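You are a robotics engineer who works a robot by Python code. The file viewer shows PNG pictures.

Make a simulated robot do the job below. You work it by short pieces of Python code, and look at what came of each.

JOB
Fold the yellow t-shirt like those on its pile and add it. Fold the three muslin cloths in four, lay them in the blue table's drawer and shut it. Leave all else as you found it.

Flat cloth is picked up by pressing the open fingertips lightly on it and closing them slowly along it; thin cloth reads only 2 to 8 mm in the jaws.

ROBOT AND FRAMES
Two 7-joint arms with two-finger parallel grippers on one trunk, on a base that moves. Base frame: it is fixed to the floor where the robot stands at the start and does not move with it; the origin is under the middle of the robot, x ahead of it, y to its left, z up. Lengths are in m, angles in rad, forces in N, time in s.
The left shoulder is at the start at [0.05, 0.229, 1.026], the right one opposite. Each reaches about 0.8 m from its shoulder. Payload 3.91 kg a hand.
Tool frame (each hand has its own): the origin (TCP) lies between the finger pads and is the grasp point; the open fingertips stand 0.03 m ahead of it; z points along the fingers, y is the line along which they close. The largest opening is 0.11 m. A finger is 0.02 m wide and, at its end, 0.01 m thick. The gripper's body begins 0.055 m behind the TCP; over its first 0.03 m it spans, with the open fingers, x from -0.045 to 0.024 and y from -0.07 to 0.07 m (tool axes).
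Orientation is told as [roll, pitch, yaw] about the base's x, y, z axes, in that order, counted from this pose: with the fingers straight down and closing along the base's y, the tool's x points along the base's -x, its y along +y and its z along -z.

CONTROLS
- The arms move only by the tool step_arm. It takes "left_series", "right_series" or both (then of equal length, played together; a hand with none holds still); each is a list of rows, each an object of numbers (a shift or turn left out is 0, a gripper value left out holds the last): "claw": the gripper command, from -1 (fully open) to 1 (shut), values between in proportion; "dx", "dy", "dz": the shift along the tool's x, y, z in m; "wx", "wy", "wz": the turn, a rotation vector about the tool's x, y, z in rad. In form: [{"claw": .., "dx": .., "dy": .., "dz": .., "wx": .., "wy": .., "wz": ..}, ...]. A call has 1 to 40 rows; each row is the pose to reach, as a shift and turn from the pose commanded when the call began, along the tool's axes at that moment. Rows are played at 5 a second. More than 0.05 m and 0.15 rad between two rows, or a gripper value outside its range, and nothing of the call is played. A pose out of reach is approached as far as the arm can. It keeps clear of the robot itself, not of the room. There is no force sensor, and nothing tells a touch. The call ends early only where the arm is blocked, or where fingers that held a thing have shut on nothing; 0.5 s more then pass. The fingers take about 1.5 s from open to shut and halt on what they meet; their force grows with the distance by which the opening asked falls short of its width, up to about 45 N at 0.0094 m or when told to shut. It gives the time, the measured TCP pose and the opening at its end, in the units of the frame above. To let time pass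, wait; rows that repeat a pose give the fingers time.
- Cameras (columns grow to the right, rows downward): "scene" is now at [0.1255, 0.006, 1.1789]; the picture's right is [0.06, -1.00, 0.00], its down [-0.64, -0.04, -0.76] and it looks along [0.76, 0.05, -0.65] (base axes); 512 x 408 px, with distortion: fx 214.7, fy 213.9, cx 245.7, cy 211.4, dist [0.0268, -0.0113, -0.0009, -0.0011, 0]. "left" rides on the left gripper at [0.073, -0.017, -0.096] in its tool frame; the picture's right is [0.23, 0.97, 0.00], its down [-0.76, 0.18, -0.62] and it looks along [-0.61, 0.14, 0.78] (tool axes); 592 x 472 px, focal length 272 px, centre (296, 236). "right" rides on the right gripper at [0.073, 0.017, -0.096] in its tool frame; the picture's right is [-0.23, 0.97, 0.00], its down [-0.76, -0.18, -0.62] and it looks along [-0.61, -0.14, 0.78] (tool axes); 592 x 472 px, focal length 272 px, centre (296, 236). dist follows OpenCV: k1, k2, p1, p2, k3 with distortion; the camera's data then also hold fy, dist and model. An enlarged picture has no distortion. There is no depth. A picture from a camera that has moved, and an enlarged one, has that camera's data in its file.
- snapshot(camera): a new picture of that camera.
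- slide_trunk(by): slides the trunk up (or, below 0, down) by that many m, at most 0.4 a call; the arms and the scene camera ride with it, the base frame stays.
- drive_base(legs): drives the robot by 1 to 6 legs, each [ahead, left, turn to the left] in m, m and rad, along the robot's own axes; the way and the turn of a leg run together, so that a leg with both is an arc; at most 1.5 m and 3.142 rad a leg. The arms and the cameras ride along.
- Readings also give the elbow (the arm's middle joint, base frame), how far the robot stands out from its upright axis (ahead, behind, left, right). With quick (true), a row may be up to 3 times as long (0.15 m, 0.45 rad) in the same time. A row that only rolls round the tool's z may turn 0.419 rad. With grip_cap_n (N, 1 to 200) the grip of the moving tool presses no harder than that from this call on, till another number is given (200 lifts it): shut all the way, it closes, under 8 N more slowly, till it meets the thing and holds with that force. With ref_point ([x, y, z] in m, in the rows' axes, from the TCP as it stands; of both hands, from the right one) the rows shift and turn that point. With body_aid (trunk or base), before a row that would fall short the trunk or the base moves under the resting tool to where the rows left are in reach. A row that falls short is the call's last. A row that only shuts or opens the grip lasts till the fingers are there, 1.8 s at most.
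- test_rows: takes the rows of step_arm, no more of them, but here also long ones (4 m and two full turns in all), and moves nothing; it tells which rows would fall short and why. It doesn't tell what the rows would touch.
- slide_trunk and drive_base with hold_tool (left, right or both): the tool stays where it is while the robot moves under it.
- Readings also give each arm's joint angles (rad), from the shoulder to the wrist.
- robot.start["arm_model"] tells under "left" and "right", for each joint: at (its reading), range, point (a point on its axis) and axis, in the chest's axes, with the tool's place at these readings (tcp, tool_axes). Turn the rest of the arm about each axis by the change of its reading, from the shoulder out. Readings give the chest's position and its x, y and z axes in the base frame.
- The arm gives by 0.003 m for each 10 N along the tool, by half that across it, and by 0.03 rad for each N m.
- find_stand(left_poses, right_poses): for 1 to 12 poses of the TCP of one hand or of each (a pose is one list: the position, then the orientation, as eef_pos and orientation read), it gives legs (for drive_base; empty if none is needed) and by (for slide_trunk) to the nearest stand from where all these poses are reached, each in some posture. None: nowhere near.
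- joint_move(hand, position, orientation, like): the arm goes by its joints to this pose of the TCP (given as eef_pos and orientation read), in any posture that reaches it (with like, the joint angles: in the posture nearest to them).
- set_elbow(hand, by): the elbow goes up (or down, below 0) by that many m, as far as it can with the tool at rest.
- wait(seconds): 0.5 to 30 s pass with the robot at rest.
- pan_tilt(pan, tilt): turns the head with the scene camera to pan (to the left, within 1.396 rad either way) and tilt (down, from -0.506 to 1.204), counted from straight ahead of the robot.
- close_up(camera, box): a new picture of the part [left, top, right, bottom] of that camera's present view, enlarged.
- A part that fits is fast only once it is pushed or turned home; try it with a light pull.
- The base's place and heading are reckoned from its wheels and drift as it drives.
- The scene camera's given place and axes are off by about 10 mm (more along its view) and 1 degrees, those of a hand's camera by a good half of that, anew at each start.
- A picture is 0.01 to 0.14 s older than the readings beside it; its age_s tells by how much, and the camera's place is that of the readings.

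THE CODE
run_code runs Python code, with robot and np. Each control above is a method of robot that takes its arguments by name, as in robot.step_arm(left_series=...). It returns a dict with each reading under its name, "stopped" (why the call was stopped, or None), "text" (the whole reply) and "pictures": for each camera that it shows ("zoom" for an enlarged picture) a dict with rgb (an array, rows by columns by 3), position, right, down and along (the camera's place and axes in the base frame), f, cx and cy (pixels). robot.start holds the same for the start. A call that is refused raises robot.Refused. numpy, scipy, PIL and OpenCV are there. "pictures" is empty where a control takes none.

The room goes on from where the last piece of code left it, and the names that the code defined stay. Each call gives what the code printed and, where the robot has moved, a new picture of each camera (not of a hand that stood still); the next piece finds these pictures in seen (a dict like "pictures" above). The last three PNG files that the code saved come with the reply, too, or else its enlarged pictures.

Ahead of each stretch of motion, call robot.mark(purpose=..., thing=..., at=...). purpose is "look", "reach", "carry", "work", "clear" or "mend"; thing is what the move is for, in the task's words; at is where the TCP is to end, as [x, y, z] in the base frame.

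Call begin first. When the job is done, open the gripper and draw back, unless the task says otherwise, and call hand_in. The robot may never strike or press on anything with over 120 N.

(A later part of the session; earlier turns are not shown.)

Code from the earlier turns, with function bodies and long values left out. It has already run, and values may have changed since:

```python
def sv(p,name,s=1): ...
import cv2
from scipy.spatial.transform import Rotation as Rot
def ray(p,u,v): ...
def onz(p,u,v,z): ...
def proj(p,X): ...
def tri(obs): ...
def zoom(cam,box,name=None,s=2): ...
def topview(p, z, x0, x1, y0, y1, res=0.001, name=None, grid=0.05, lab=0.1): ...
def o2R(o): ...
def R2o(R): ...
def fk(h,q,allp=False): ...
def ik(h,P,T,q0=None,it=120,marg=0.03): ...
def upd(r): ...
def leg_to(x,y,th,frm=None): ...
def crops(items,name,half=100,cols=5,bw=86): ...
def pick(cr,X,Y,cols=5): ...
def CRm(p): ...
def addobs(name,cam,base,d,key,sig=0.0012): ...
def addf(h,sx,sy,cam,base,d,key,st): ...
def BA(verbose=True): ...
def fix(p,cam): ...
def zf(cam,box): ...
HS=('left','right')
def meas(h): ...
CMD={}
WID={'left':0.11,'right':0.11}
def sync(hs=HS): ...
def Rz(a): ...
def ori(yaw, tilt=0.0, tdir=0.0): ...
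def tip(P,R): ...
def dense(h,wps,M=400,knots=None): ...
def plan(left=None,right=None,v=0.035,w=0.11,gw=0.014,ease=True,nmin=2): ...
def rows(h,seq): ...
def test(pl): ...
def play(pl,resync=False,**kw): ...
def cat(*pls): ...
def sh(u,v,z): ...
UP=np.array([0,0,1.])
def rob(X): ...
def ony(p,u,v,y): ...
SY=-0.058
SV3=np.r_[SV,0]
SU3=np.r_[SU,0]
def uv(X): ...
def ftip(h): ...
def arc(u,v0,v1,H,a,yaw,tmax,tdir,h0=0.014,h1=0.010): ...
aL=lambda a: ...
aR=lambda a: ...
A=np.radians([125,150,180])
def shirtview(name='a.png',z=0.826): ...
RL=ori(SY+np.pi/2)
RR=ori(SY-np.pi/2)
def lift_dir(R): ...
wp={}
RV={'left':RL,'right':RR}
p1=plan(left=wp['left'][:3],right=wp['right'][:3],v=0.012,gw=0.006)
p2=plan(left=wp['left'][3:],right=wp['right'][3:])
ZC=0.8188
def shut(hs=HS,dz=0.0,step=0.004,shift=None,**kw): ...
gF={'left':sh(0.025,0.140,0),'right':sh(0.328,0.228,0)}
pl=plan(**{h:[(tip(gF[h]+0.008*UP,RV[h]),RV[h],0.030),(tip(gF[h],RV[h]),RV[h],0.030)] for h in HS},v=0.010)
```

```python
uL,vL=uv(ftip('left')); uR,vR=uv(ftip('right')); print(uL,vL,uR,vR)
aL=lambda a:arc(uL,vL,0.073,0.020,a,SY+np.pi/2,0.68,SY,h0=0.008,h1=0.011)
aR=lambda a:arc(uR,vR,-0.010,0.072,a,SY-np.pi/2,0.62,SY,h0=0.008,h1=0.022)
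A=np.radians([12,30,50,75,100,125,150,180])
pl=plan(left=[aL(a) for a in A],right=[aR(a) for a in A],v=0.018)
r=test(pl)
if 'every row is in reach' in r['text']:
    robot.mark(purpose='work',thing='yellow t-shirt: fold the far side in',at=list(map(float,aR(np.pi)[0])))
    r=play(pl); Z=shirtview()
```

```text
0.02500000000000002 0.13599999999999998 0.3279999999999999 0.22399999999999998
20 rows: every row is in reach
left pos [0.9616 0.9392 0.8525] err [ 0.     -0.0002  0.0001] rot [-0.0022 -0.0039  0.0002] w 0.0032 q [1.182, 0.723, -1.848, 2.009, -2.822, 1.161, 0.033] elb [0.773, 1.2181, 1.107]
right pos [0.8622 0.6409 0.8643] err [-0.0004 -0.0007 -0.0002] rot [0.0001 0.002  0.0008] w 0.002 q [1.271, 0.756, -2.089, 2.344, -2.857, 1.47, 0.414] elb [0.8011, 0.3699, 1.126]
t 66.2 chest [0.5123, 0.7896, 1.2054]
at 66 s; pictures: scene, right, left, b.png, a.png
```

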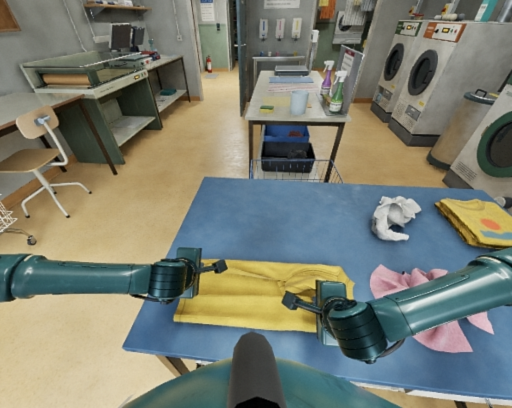

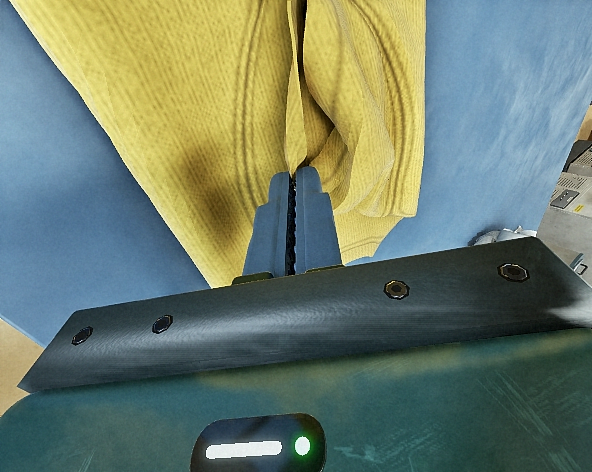

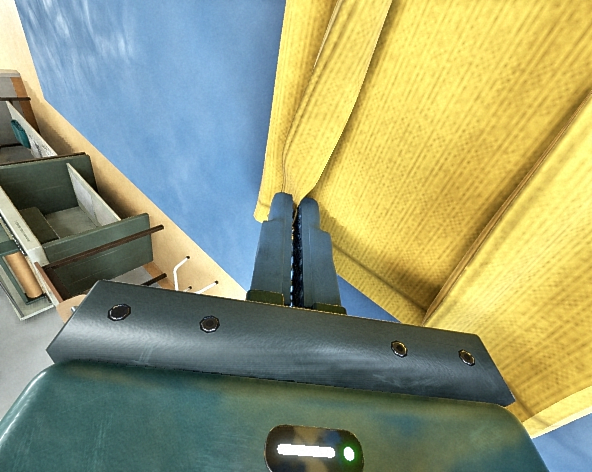

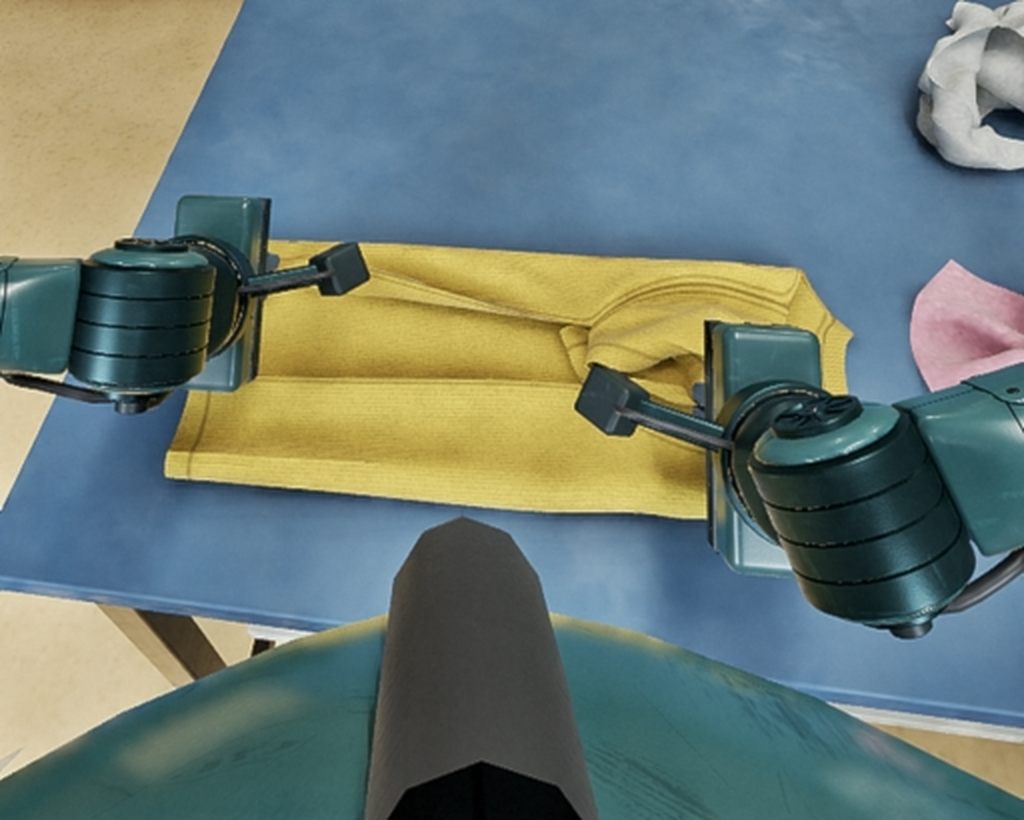

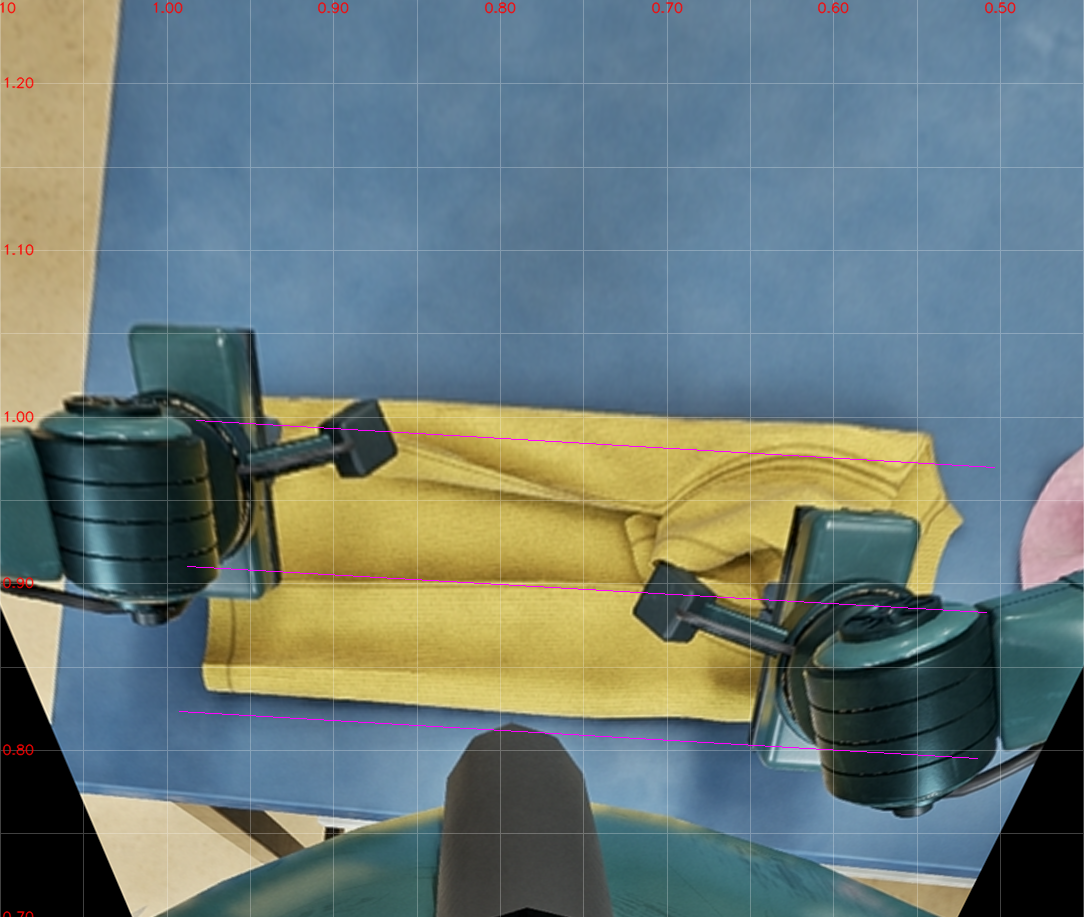

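```python
wp={}
for h in HS:
    P,R=CMD[h]; P=P+(-0.016*SV3 if h=='right' else -0.003*SV3)+0.001*UP; d=lift_dir(R)
    P1_=P+d*0.011
    P2_=P1_-R[:,2]*0.025-0.012*SV3+0.004*UP
    wp[h]=[(P,R,0.0),(P1_,R,0.026),(P2_,R,0.030)]
p1=plan(left=wp['left'],right=wp['right'],v=0.012,gw=0.006); r=test(p1)
if 'every row is in reach' in r['text']:
    robot.mark(purpose='clear',thing='yellow t-shirt: let go of the far side',at=list(map(float,wp['left'][2][0])))
    r=play(p1)
RLh=ori(SY+np.pi,0.17,SY); RRh=ori(SY-np.pi)
gH={'left':sh(0.022,-0.053,0),'right':sh(0.022,0.088,0)}
p2=plan(left=[(tip(sh(0.0,0.0,0.08),ori(SY+2.2,0.3,SY)),ori(SY+2.2,0.3,SY)),(tip(gH['left']+0.05*UP,RLh),RLh,0.032)],
        right=[(tip(sh(0.24,0.07,0.10),ori(SY-2.4,0.2,SY)),ori(SY-2.4,0.2,SY)),(tip(gH['right']+0.05*UP,RRh),RRh,0.032)])
r=test(p2); Z=shirtview()
```

```text
11 rows: every row is in reach
left pos [0.9397 0.9411 0.8834] err [ 0.0002  0.0004 -0.0004] rot [-0.0022 -0.0029  0.0022] w 0.03 q [1.236, 0.768, -1.852, 2.147, -2.786, 1.244, 0.045] elb [0.7688, 1.2299, 1.1229]
right pos [0.8293 0.6433 0.8966] err [ 0.0002 -0.0003  0.0003] rot [ 0.002  -0.0001  0.0028] w 0.03 q [1.384, 0.709, -2.18, 2.496, -2.812, 1.583, 0.538] elb [0.8162, 0.382, 1.149]
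t 68.9 chest [0.5126, 0.7898, 1.2058]
19 rows: every row is in reach
at 69 s; pictures: scene, right, left, b.png, a.png
```

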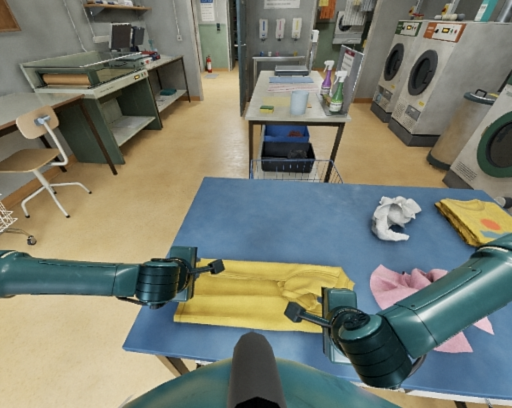

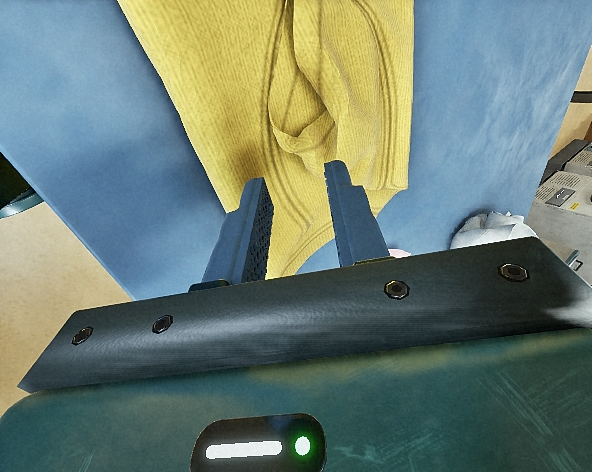

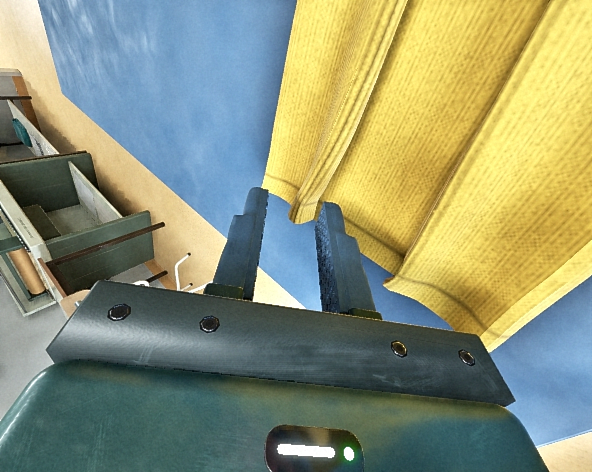

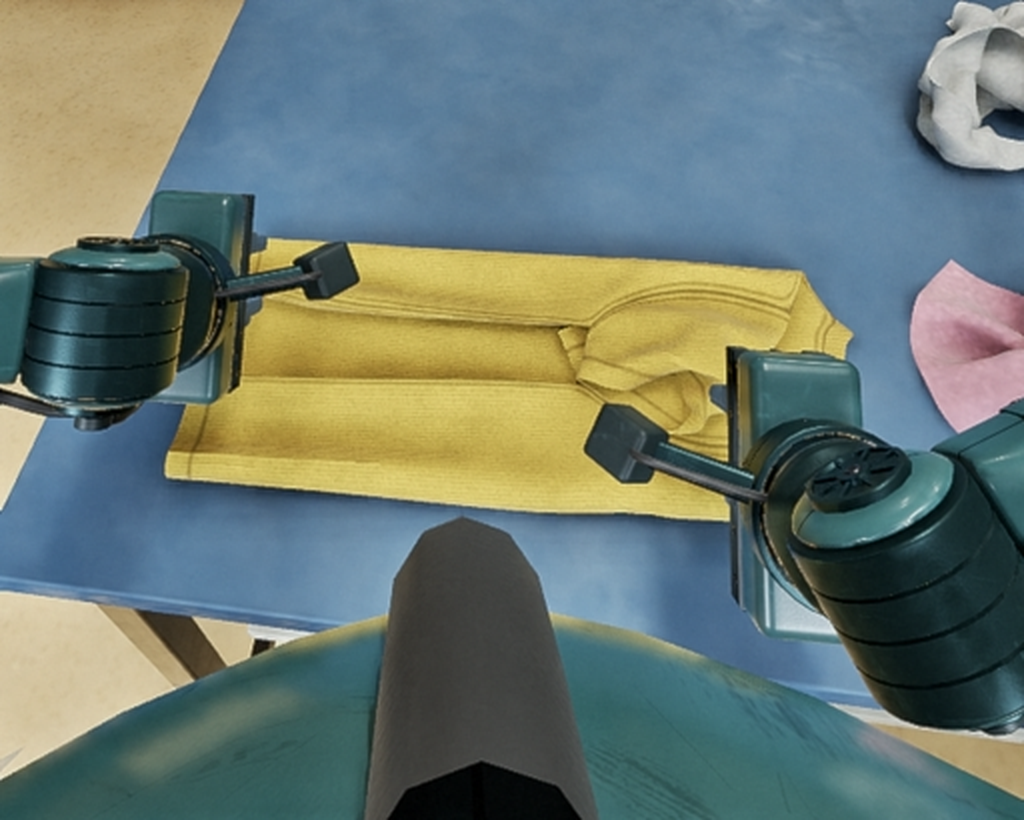

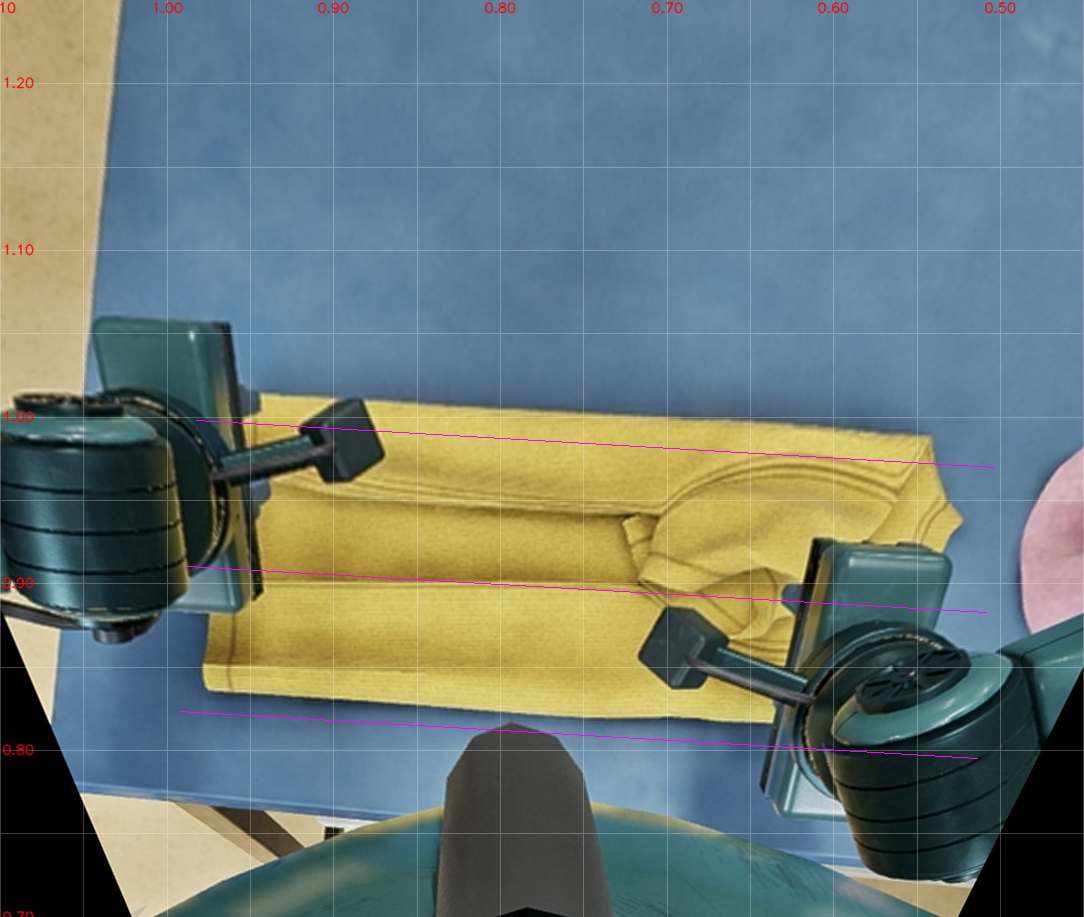

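```python
from scipy.spatial import cKDTree
def boxpts(lo,hi,s=0.008):
    g=[np.linspace(a,b,max(2,int((b-a)/s)+1)) for a,b in zip(lo,hi)]
    return np.stack(np.meshgrid(*g),-1).reshape(-1,3)
def handpts(h,w=0.03):
    cy=-0.017 if h=='left' else 0.017
    a=np.linspace(0,2*np.pi,24,endpoint=False)
    cyl=np.array([[0.045*np.cos(t),0.045*np.sin(t),z] for z in np.arange(-0.235,-0.11,0.01) for t in a])
    f=[boxpts([-0.01,s*w/2 if s>0 else -w/2-0.012,-0.055],[0.01,w/2+0.012 if s>0 else -w/2,0.03]) for s in(1,-1)]
    return np.vstack([boxpts([-0.045,-0.068,-0.085],[0.024,0.068,-0.055]),boxpts([-0.03,-0.062,-0.115],[0.03,0.062,-0.085]),cyl,boxpts([0.06,cy-0.02,-0.127],[0.102,cy+0.02,-0.085])]+f)
def clear(pl):
    n=len(next(iter(pl.values()))); d=[];zm=[]
    for i in range(n):
        X={}
        for h in HS:
            P,R,W=pl[h][i] if h in pl else (*CMD[h],WID[h])
            hp=handpts(h,W); X[h]=P+hp@R.T
            zm.append((X[h][hp[:,2]<-0.054][:,2]).min())
        d.append(cKDTree(X['left']).query(X['right'])[0].min())
    print('hand-hand min %.3f (end %.3f), lowest body z %.3f'%(min(d),d[-1],min(zm))); return min(d)
L=fix(seen['left'],'left')
for q in [(268,193),(291,218),(384,285),(487,354),(388,268)]: print(q,uv(onz(L,*q,0.826)))
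clear(p2)
```

```text
(268, 193) [-0.0023  0.0978]
(291, 218) [-0.0099  0.0713]
(384, 285) [-0.0119 -0.0111]
(487, 354) [-0.0104 -0.0766]
(388, 268) [ 0.0013 -0.0075]
hand-hand min 0.008 (end 0.018), lowest body z 0.888
at 69 s; pictures: none, as the robot has not moved
```

```python
RLh=ori(SY+np.pi,0.2,SY); RRh=ori(SY-np.pi)
gH={'left':sh(0.022,-0.057,0),'right':sh(0.024,0.087,0)}
Ra=ori(SY+2.5,0.36,SY); Rb=ori(SY-2.5,0.22,SY)
p2=plan(left=[(tip(sh(0.01,-0.05,0.065),Ra),Ra),(tip(gH['left']+0.04*UP,RLh),RLh,0.032)],
        right=[(tip(sh(0.22,0.09,0.09),Rb),Rb),(tip(gH['right']+0.04*UP,RRh),RRh,0.032)])
r=test(p2); c=clear(p2)
if 'every row is in reach' in r['text'] and c>0.015:
    robot.mark(purpose='reach',thing='yellow t-shirt: both hem corners',at=list(map(float,tip(gH['left'],RLh))))
    r=play(p2); Z=shirtview()
```

```text
17 rows: every row is in reach
hand-hand min 0.021 (end 0.024), lowest body z 0.886
left pos [0.845  0.9494 0.8876] err [0.0001 0.0002 0.0001] rot [-0.0022 -0.0039  0.002 ] w 0.03 q [0.974, 0.834, -1.45, 2.274, -2.283, 1.525, 1.328] elb [0.7319, 1.243, 1.0821]
right pos [0.9943 0.9389 0.8878] err [-0.0002  0.0004 -0.0003] rot [-0.0029  0.0022  0.0004] w 0.03 q [1.279, -0.3, -1.557, 0.756, -1.836, 1.442, 1.164] elb [0.8441, 0.6827, 1.1228]
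t 72.8 chest [0.5125, 0.7898, 1.2055]
at 73 s; pictures: scene, right, left, b.png, a.png
```

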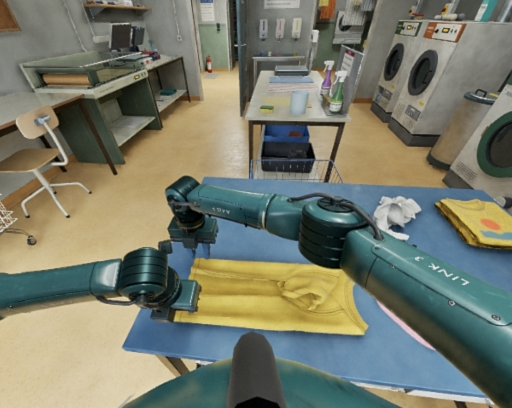

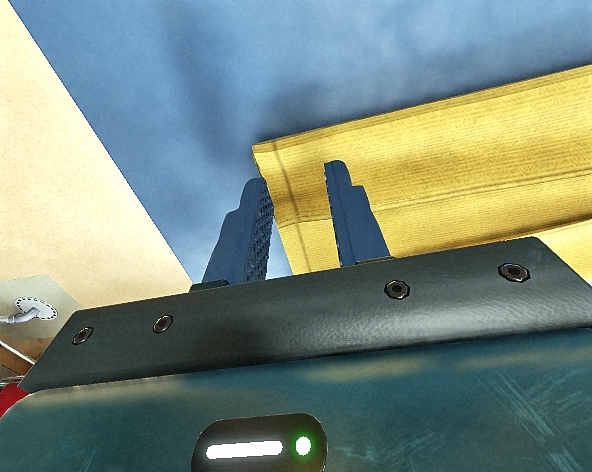

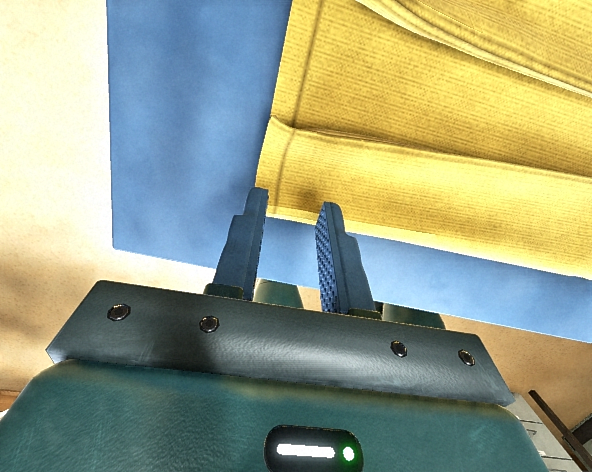

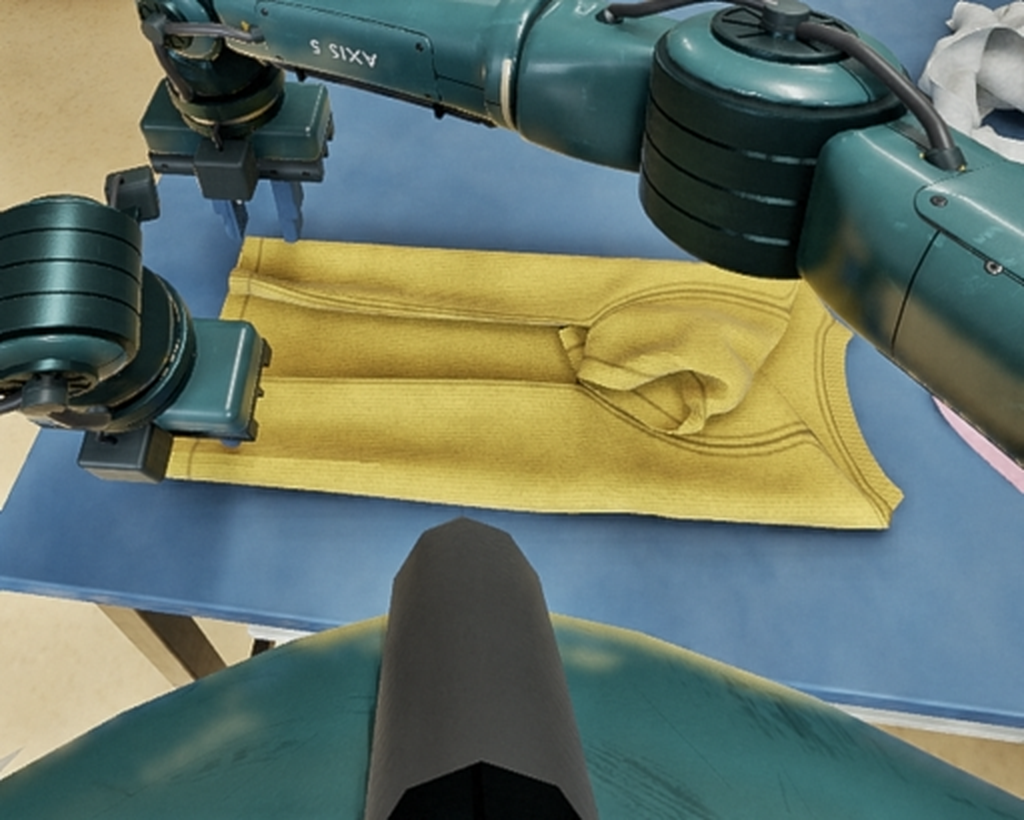

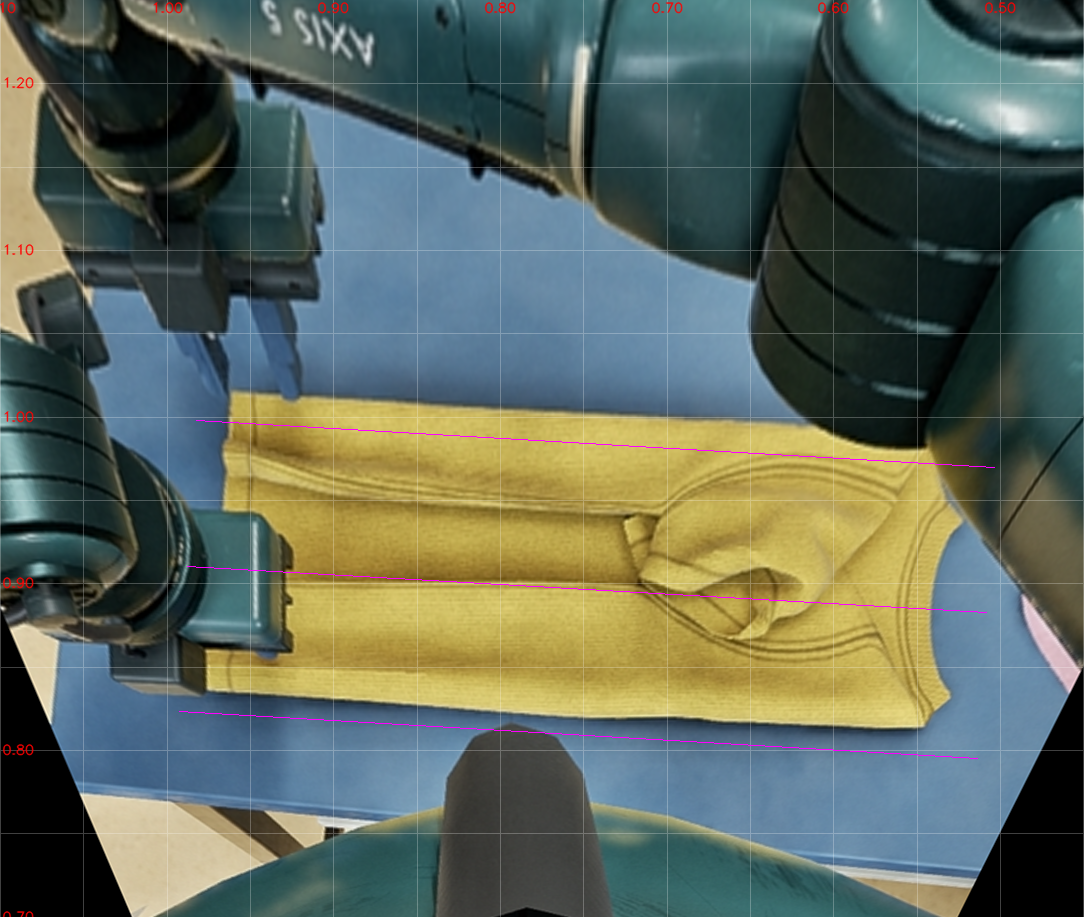

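```python
L=fix(seen['left'],'left'); R_=fix(seen['right'],'right')
for q in [(253,146),(275,222),(340,124)]: print('R',q,uv(onz(R_,*q,0.826)))
for q in [(257,180),(272,119),(290,220),(275,100)]: print('L',q,uv(onz(L,*q,0.826)))
print(uv(ftip('left')),uv(ftip('right')))
```

```text
R (253, 146) [-0.0007  0.1034]
R (275, 222) [-0.0036  0.0469]
R (340, 124) [0.0515 0.1038]
L (257, 180) [-0.0035 -0.0549]
L (272, 119) [-0.001  -0.0161]
L (290, 220) [ 0.0243 -0.0785]
L (275, 100) [-0.0013 -0.0057]
[ 0.022 -0.057] [0.024 0.087]
at 73 s; pictures: none, as the robot has not moved
```

```python
gH={'left':sh(0.025,-0.060,0),'right':sh(0.026,0.088,0)}; gH['left'][2]=0.8215; gH['right'][2]=0.8190
RH={'left':RLh,'right':RRh}
pl=plan(**{h:[(tip(gH[h]+0.014*UP,RH[h]),RH[h],0.038),(tip(gH[h],RH[h]),RH[h],0.038)] for h in HS},v=0.010)
r=play(pl)
```

```text
left pos [0.8408 0.9465 0.8534] err [-0.0009  0.0001  0.0025] rot [-0.0003 -0.006   0.0024] w 0.038 q [0.906, 0.815, -1.496, 2.217, -2.379, 1.464, 1.326] elb [0.7269, 1.2379, 1.0669]
right pos [0.9953 0.9369 0.8522] err [-0.      0.0005  0.0032] rot [-0.0019  0.0021  0.0024] w 0.038 q [1.218, -0.335, -1.587, 0.653, -1.855, 1.374, 1.108] elb [0.8341, 0.6922, 1.1069]
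t 74.2 chest [0.5113, 0.7893, 1.2058]
at 74 s; pictures: scene, right, left
```

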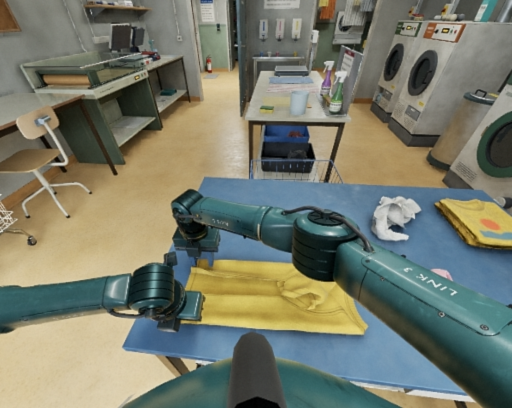

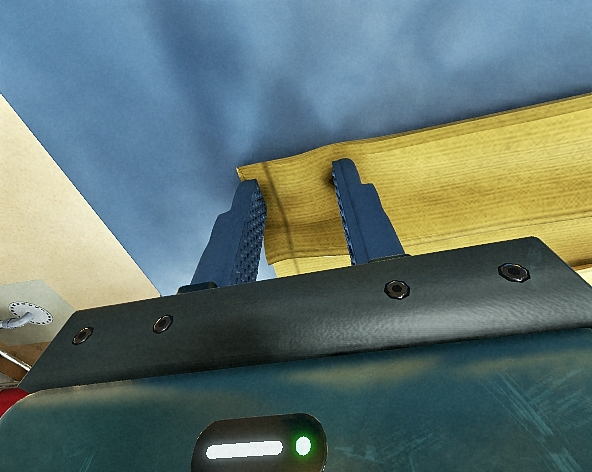

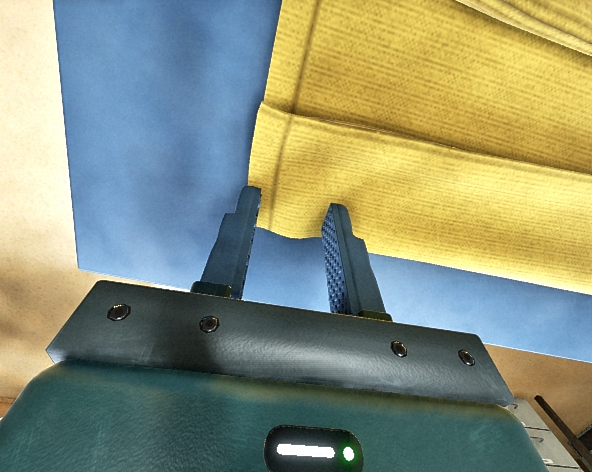

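```python
robot.mark(purpose='work',thing='yellow t-shirt: pinch the hem corners',at=list(map(float,CMD['left'][0])))
r=shut(shift={h:0.005*SU3 for h in HS})
Z=shirtview()
```

```text
left pos [0.8414 0.9419 0.8533] err [-0.      0.0005  0.0024] rot [-0.004  -0.0008 -0.0034] w 0.0045 q [0.906, 0.799, -1.492, 2.211, -2.374, 1.47, 1.326] elb [0.7292, 1.2348, 1.065]
right pos [0.9952 0.9332 0.8524] err [0.0001 0.0017 0.0034] rot [ 0.0048 -0.0043  0.0044] w 0.007 q [1.22, -0.304, -1.588, 0.703, -1.859, 1.368, 1.126] elb [0.838, 0.6839, 1.1062]
t 83.2 chest [0.5113, 0.7895, 1.2055]
at 83 s; pictures: scene, right, left, b.png, a.png
```

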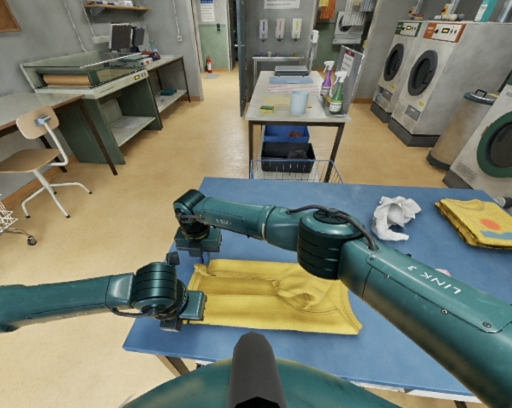

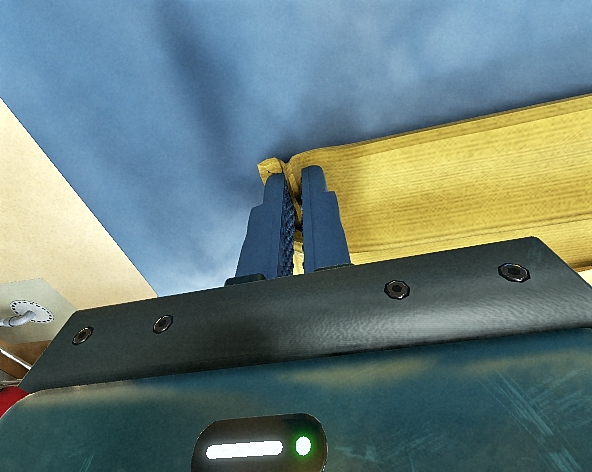

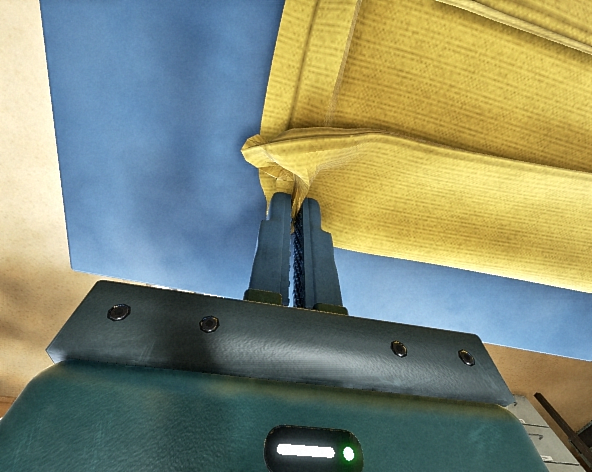

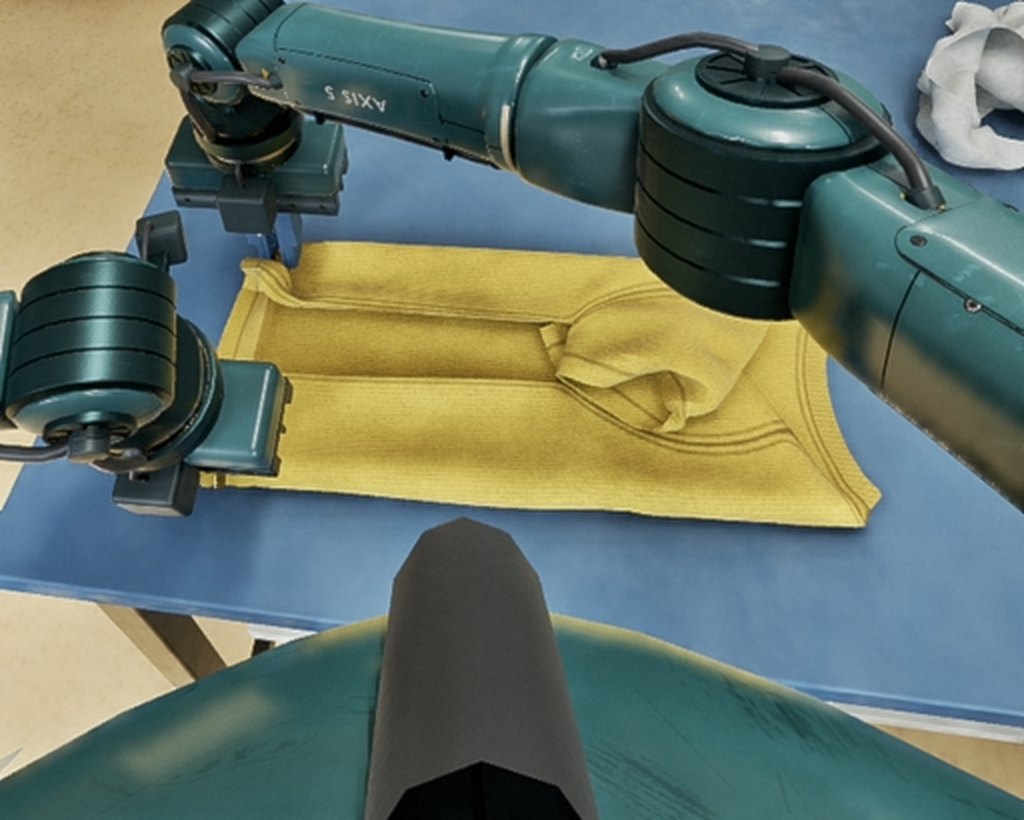

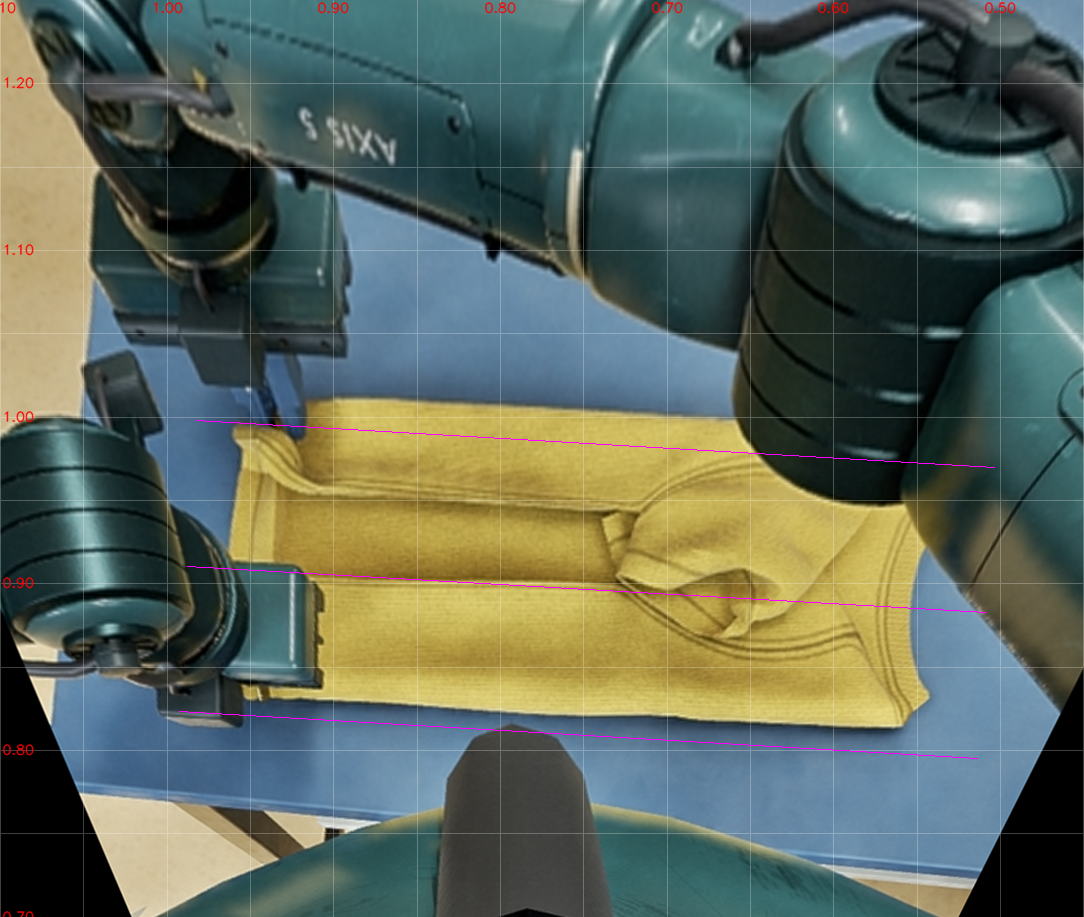

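```python
def lean(tilt,tdir): return Rot.from_rotvec(np.array([np.sin(tdir),-np.cos(tdir),0.])*tilt).as_matrix()
f0={h:uv(ftip(h)) for h in HS}; print(f0)
def harc(h,a,tm=0.55,H=0.12,u1=0.372):
    u0,v=f0[h]; u=(u0+u1)/2-(u1-u0)/2*np.cos(a); z=0.008+(0.024-0.008)*a/np.pi+H*np.sin(a)
    R=lean(tm*a/np.pi,SY+np.pi/2)@RH[h]; return (tip(sh(u,v,z),R),R)
A=np.radians([10,25,45,70,95,120,145,165,180])
pl=plan(**{h:[harc(h,a) for a in A] for h in HS},v=0.022)
r=test(pl); c=clear(pl)
if 'every row is in reach' in r['text'] and c>0.015:
    robot.mark(purpose='work',thing='yellow t-shirt: fold the hem onto the shoulders',at=list(map(float,pl['left'][-1][0])))
    r=play(pl); Z=shirtview()
```

```text
{'left': array([ 0.03, -0.06]), 'right': array([0.031, 0.088])}
24 rows: left hand would fall short: row 18, 19, 20, 21, 22, 23, 24 (row 18: joint 2, 6 at its end (1 is at the shoulder); short by 0.013 m and 0.017 rad; no clear posture reaches the last pose from here; it does with the base 0.0 m ahead and -0.2 to the left; with body_aid the robot looks for a place from which the rows are in reach)
hand-hand min 0.028 (end 0.028), lowest body z 0.870
at 83 s; pictures: scene
```

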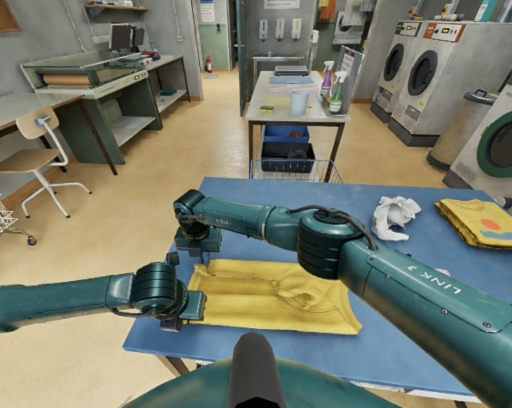

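```python
A=np.radians([10,25,45,70,95])
pl=plan(**{h:[harc(h,a) for a in A] for h in HS},v=0.022)
r=test(pl)
robot.mark(purpose='work',thing='yellow t-shirt: fold the hem onto the shoulders',at=list(map(float,harc('left',np.pi)[0])))
r=play(pl)
r=upd(robot.drive_base(legs=[leg_to(0.48,0.61,-0.04)],hold_tool='both')); print(r['stopped'],r['robot x, y, heading'])
print({h:meas(h)[0]-CMD[h][0] for h in HS}); sync()
A=np.radians([120,145,165,180])
pl=plan(**{h:[harc(h,a) for a in A] for h in HS},v=0.022)
r=test(pl); c=clear(pl)
def shirtview(box=[90,190,360,400],z=0.826):
    Z=zf('scene',box); sv(Z,'b.png',2); im,_=topview(Z,z,0.7,1.25,0.45,1.1,0.0006); sv(im,'a.png'); return Z
Z=shirtview()
```

```text
14 rows: every row is in reach
left pos [0.8305 0.7479 0.9823] err [0.0004 0.0005 0.    ] rot [-0.0046  0.0021 -0.0006] w 0.003 q [1.634, -0.089, -1.749, 1.84, -1.681, 1.703, 1.803] elb [0.8618, 0.9841, 1.2182]
right pos [0.9839 0.7381 0.9829] err [0.0001 0.0003 0.0001] rot [-0.0023  0.0001  0.0004] w 0.0067 q [1.304, 0.569, -1.34, 1.712, -1.676, 1.415, 1.194] elb [0.8381, 0.4211, 1.135]
t 86.5 chest [0.5124, 0.79, 1.2025]
None [0.4813, 0.61, -0.045]
{'left': array([-0.0002,  0.0019, -0.0003]), 'right': array([-0.0007,  0.0016, -0.0001])}
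12 rows: every row is in reach
hand-hand min 0.027 (end 0.028), lowest body z 0.870
at 91 s; pictures: scene, right, left, b.png, a.png
```

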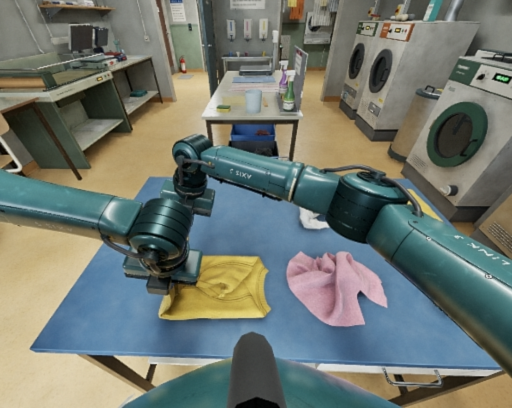

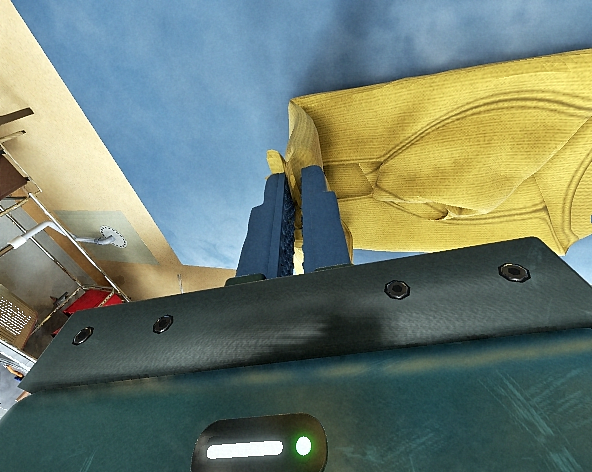

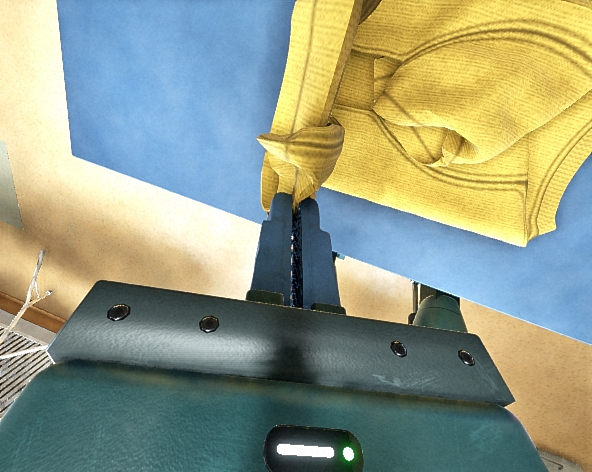

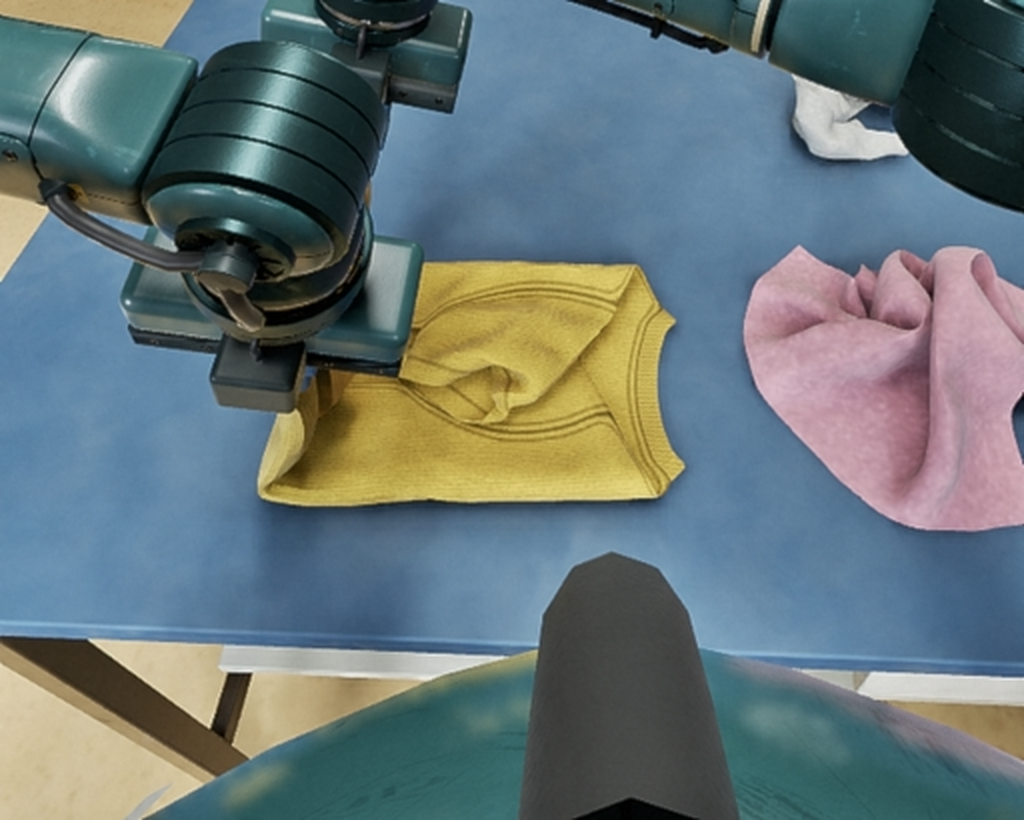

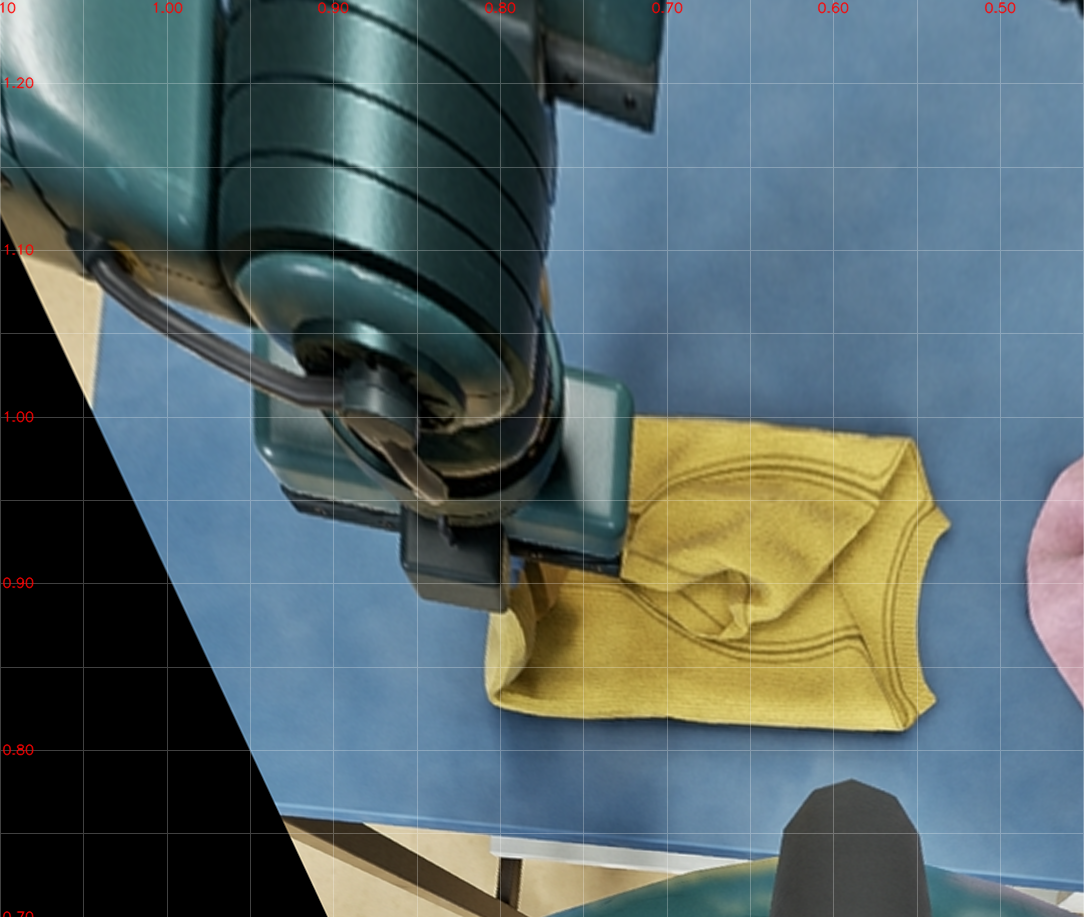

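```python
Hc=np.array([0.907,0.9645])
pl=plan(**{h:[harc(h,a) for a in A] for h in HS},v=0.02)
r=play(pl); Z=shirtview()
```

```text
left pos [0.8191 0.5818 0.867 ] err [ 0.0004  0.0002 -0.0002] rot [-0.0034  0.0038 -0.0017] w 0.003 q [1.412, -0.159, -2.014, 1.581, -1.826, 1.733, 1.751] elb [0.834, 0.7551, 1.1489]
right pos [0.9723 0.5719 0.8679] err [-0.0001 -0.0005  0.0002] rot [0.0021 0.0019 0.0034] w 0.0065 q [1.037, 0.442, -1.332, 1.412, -1.679, 1.059, 0.834] elb [0.765, 0.2522, 1.0631]
t 93.9 chest [0.4795, 0.6087, 1.2055]
at 94 s; pictures: scene, right, left, b.png, a.png
```

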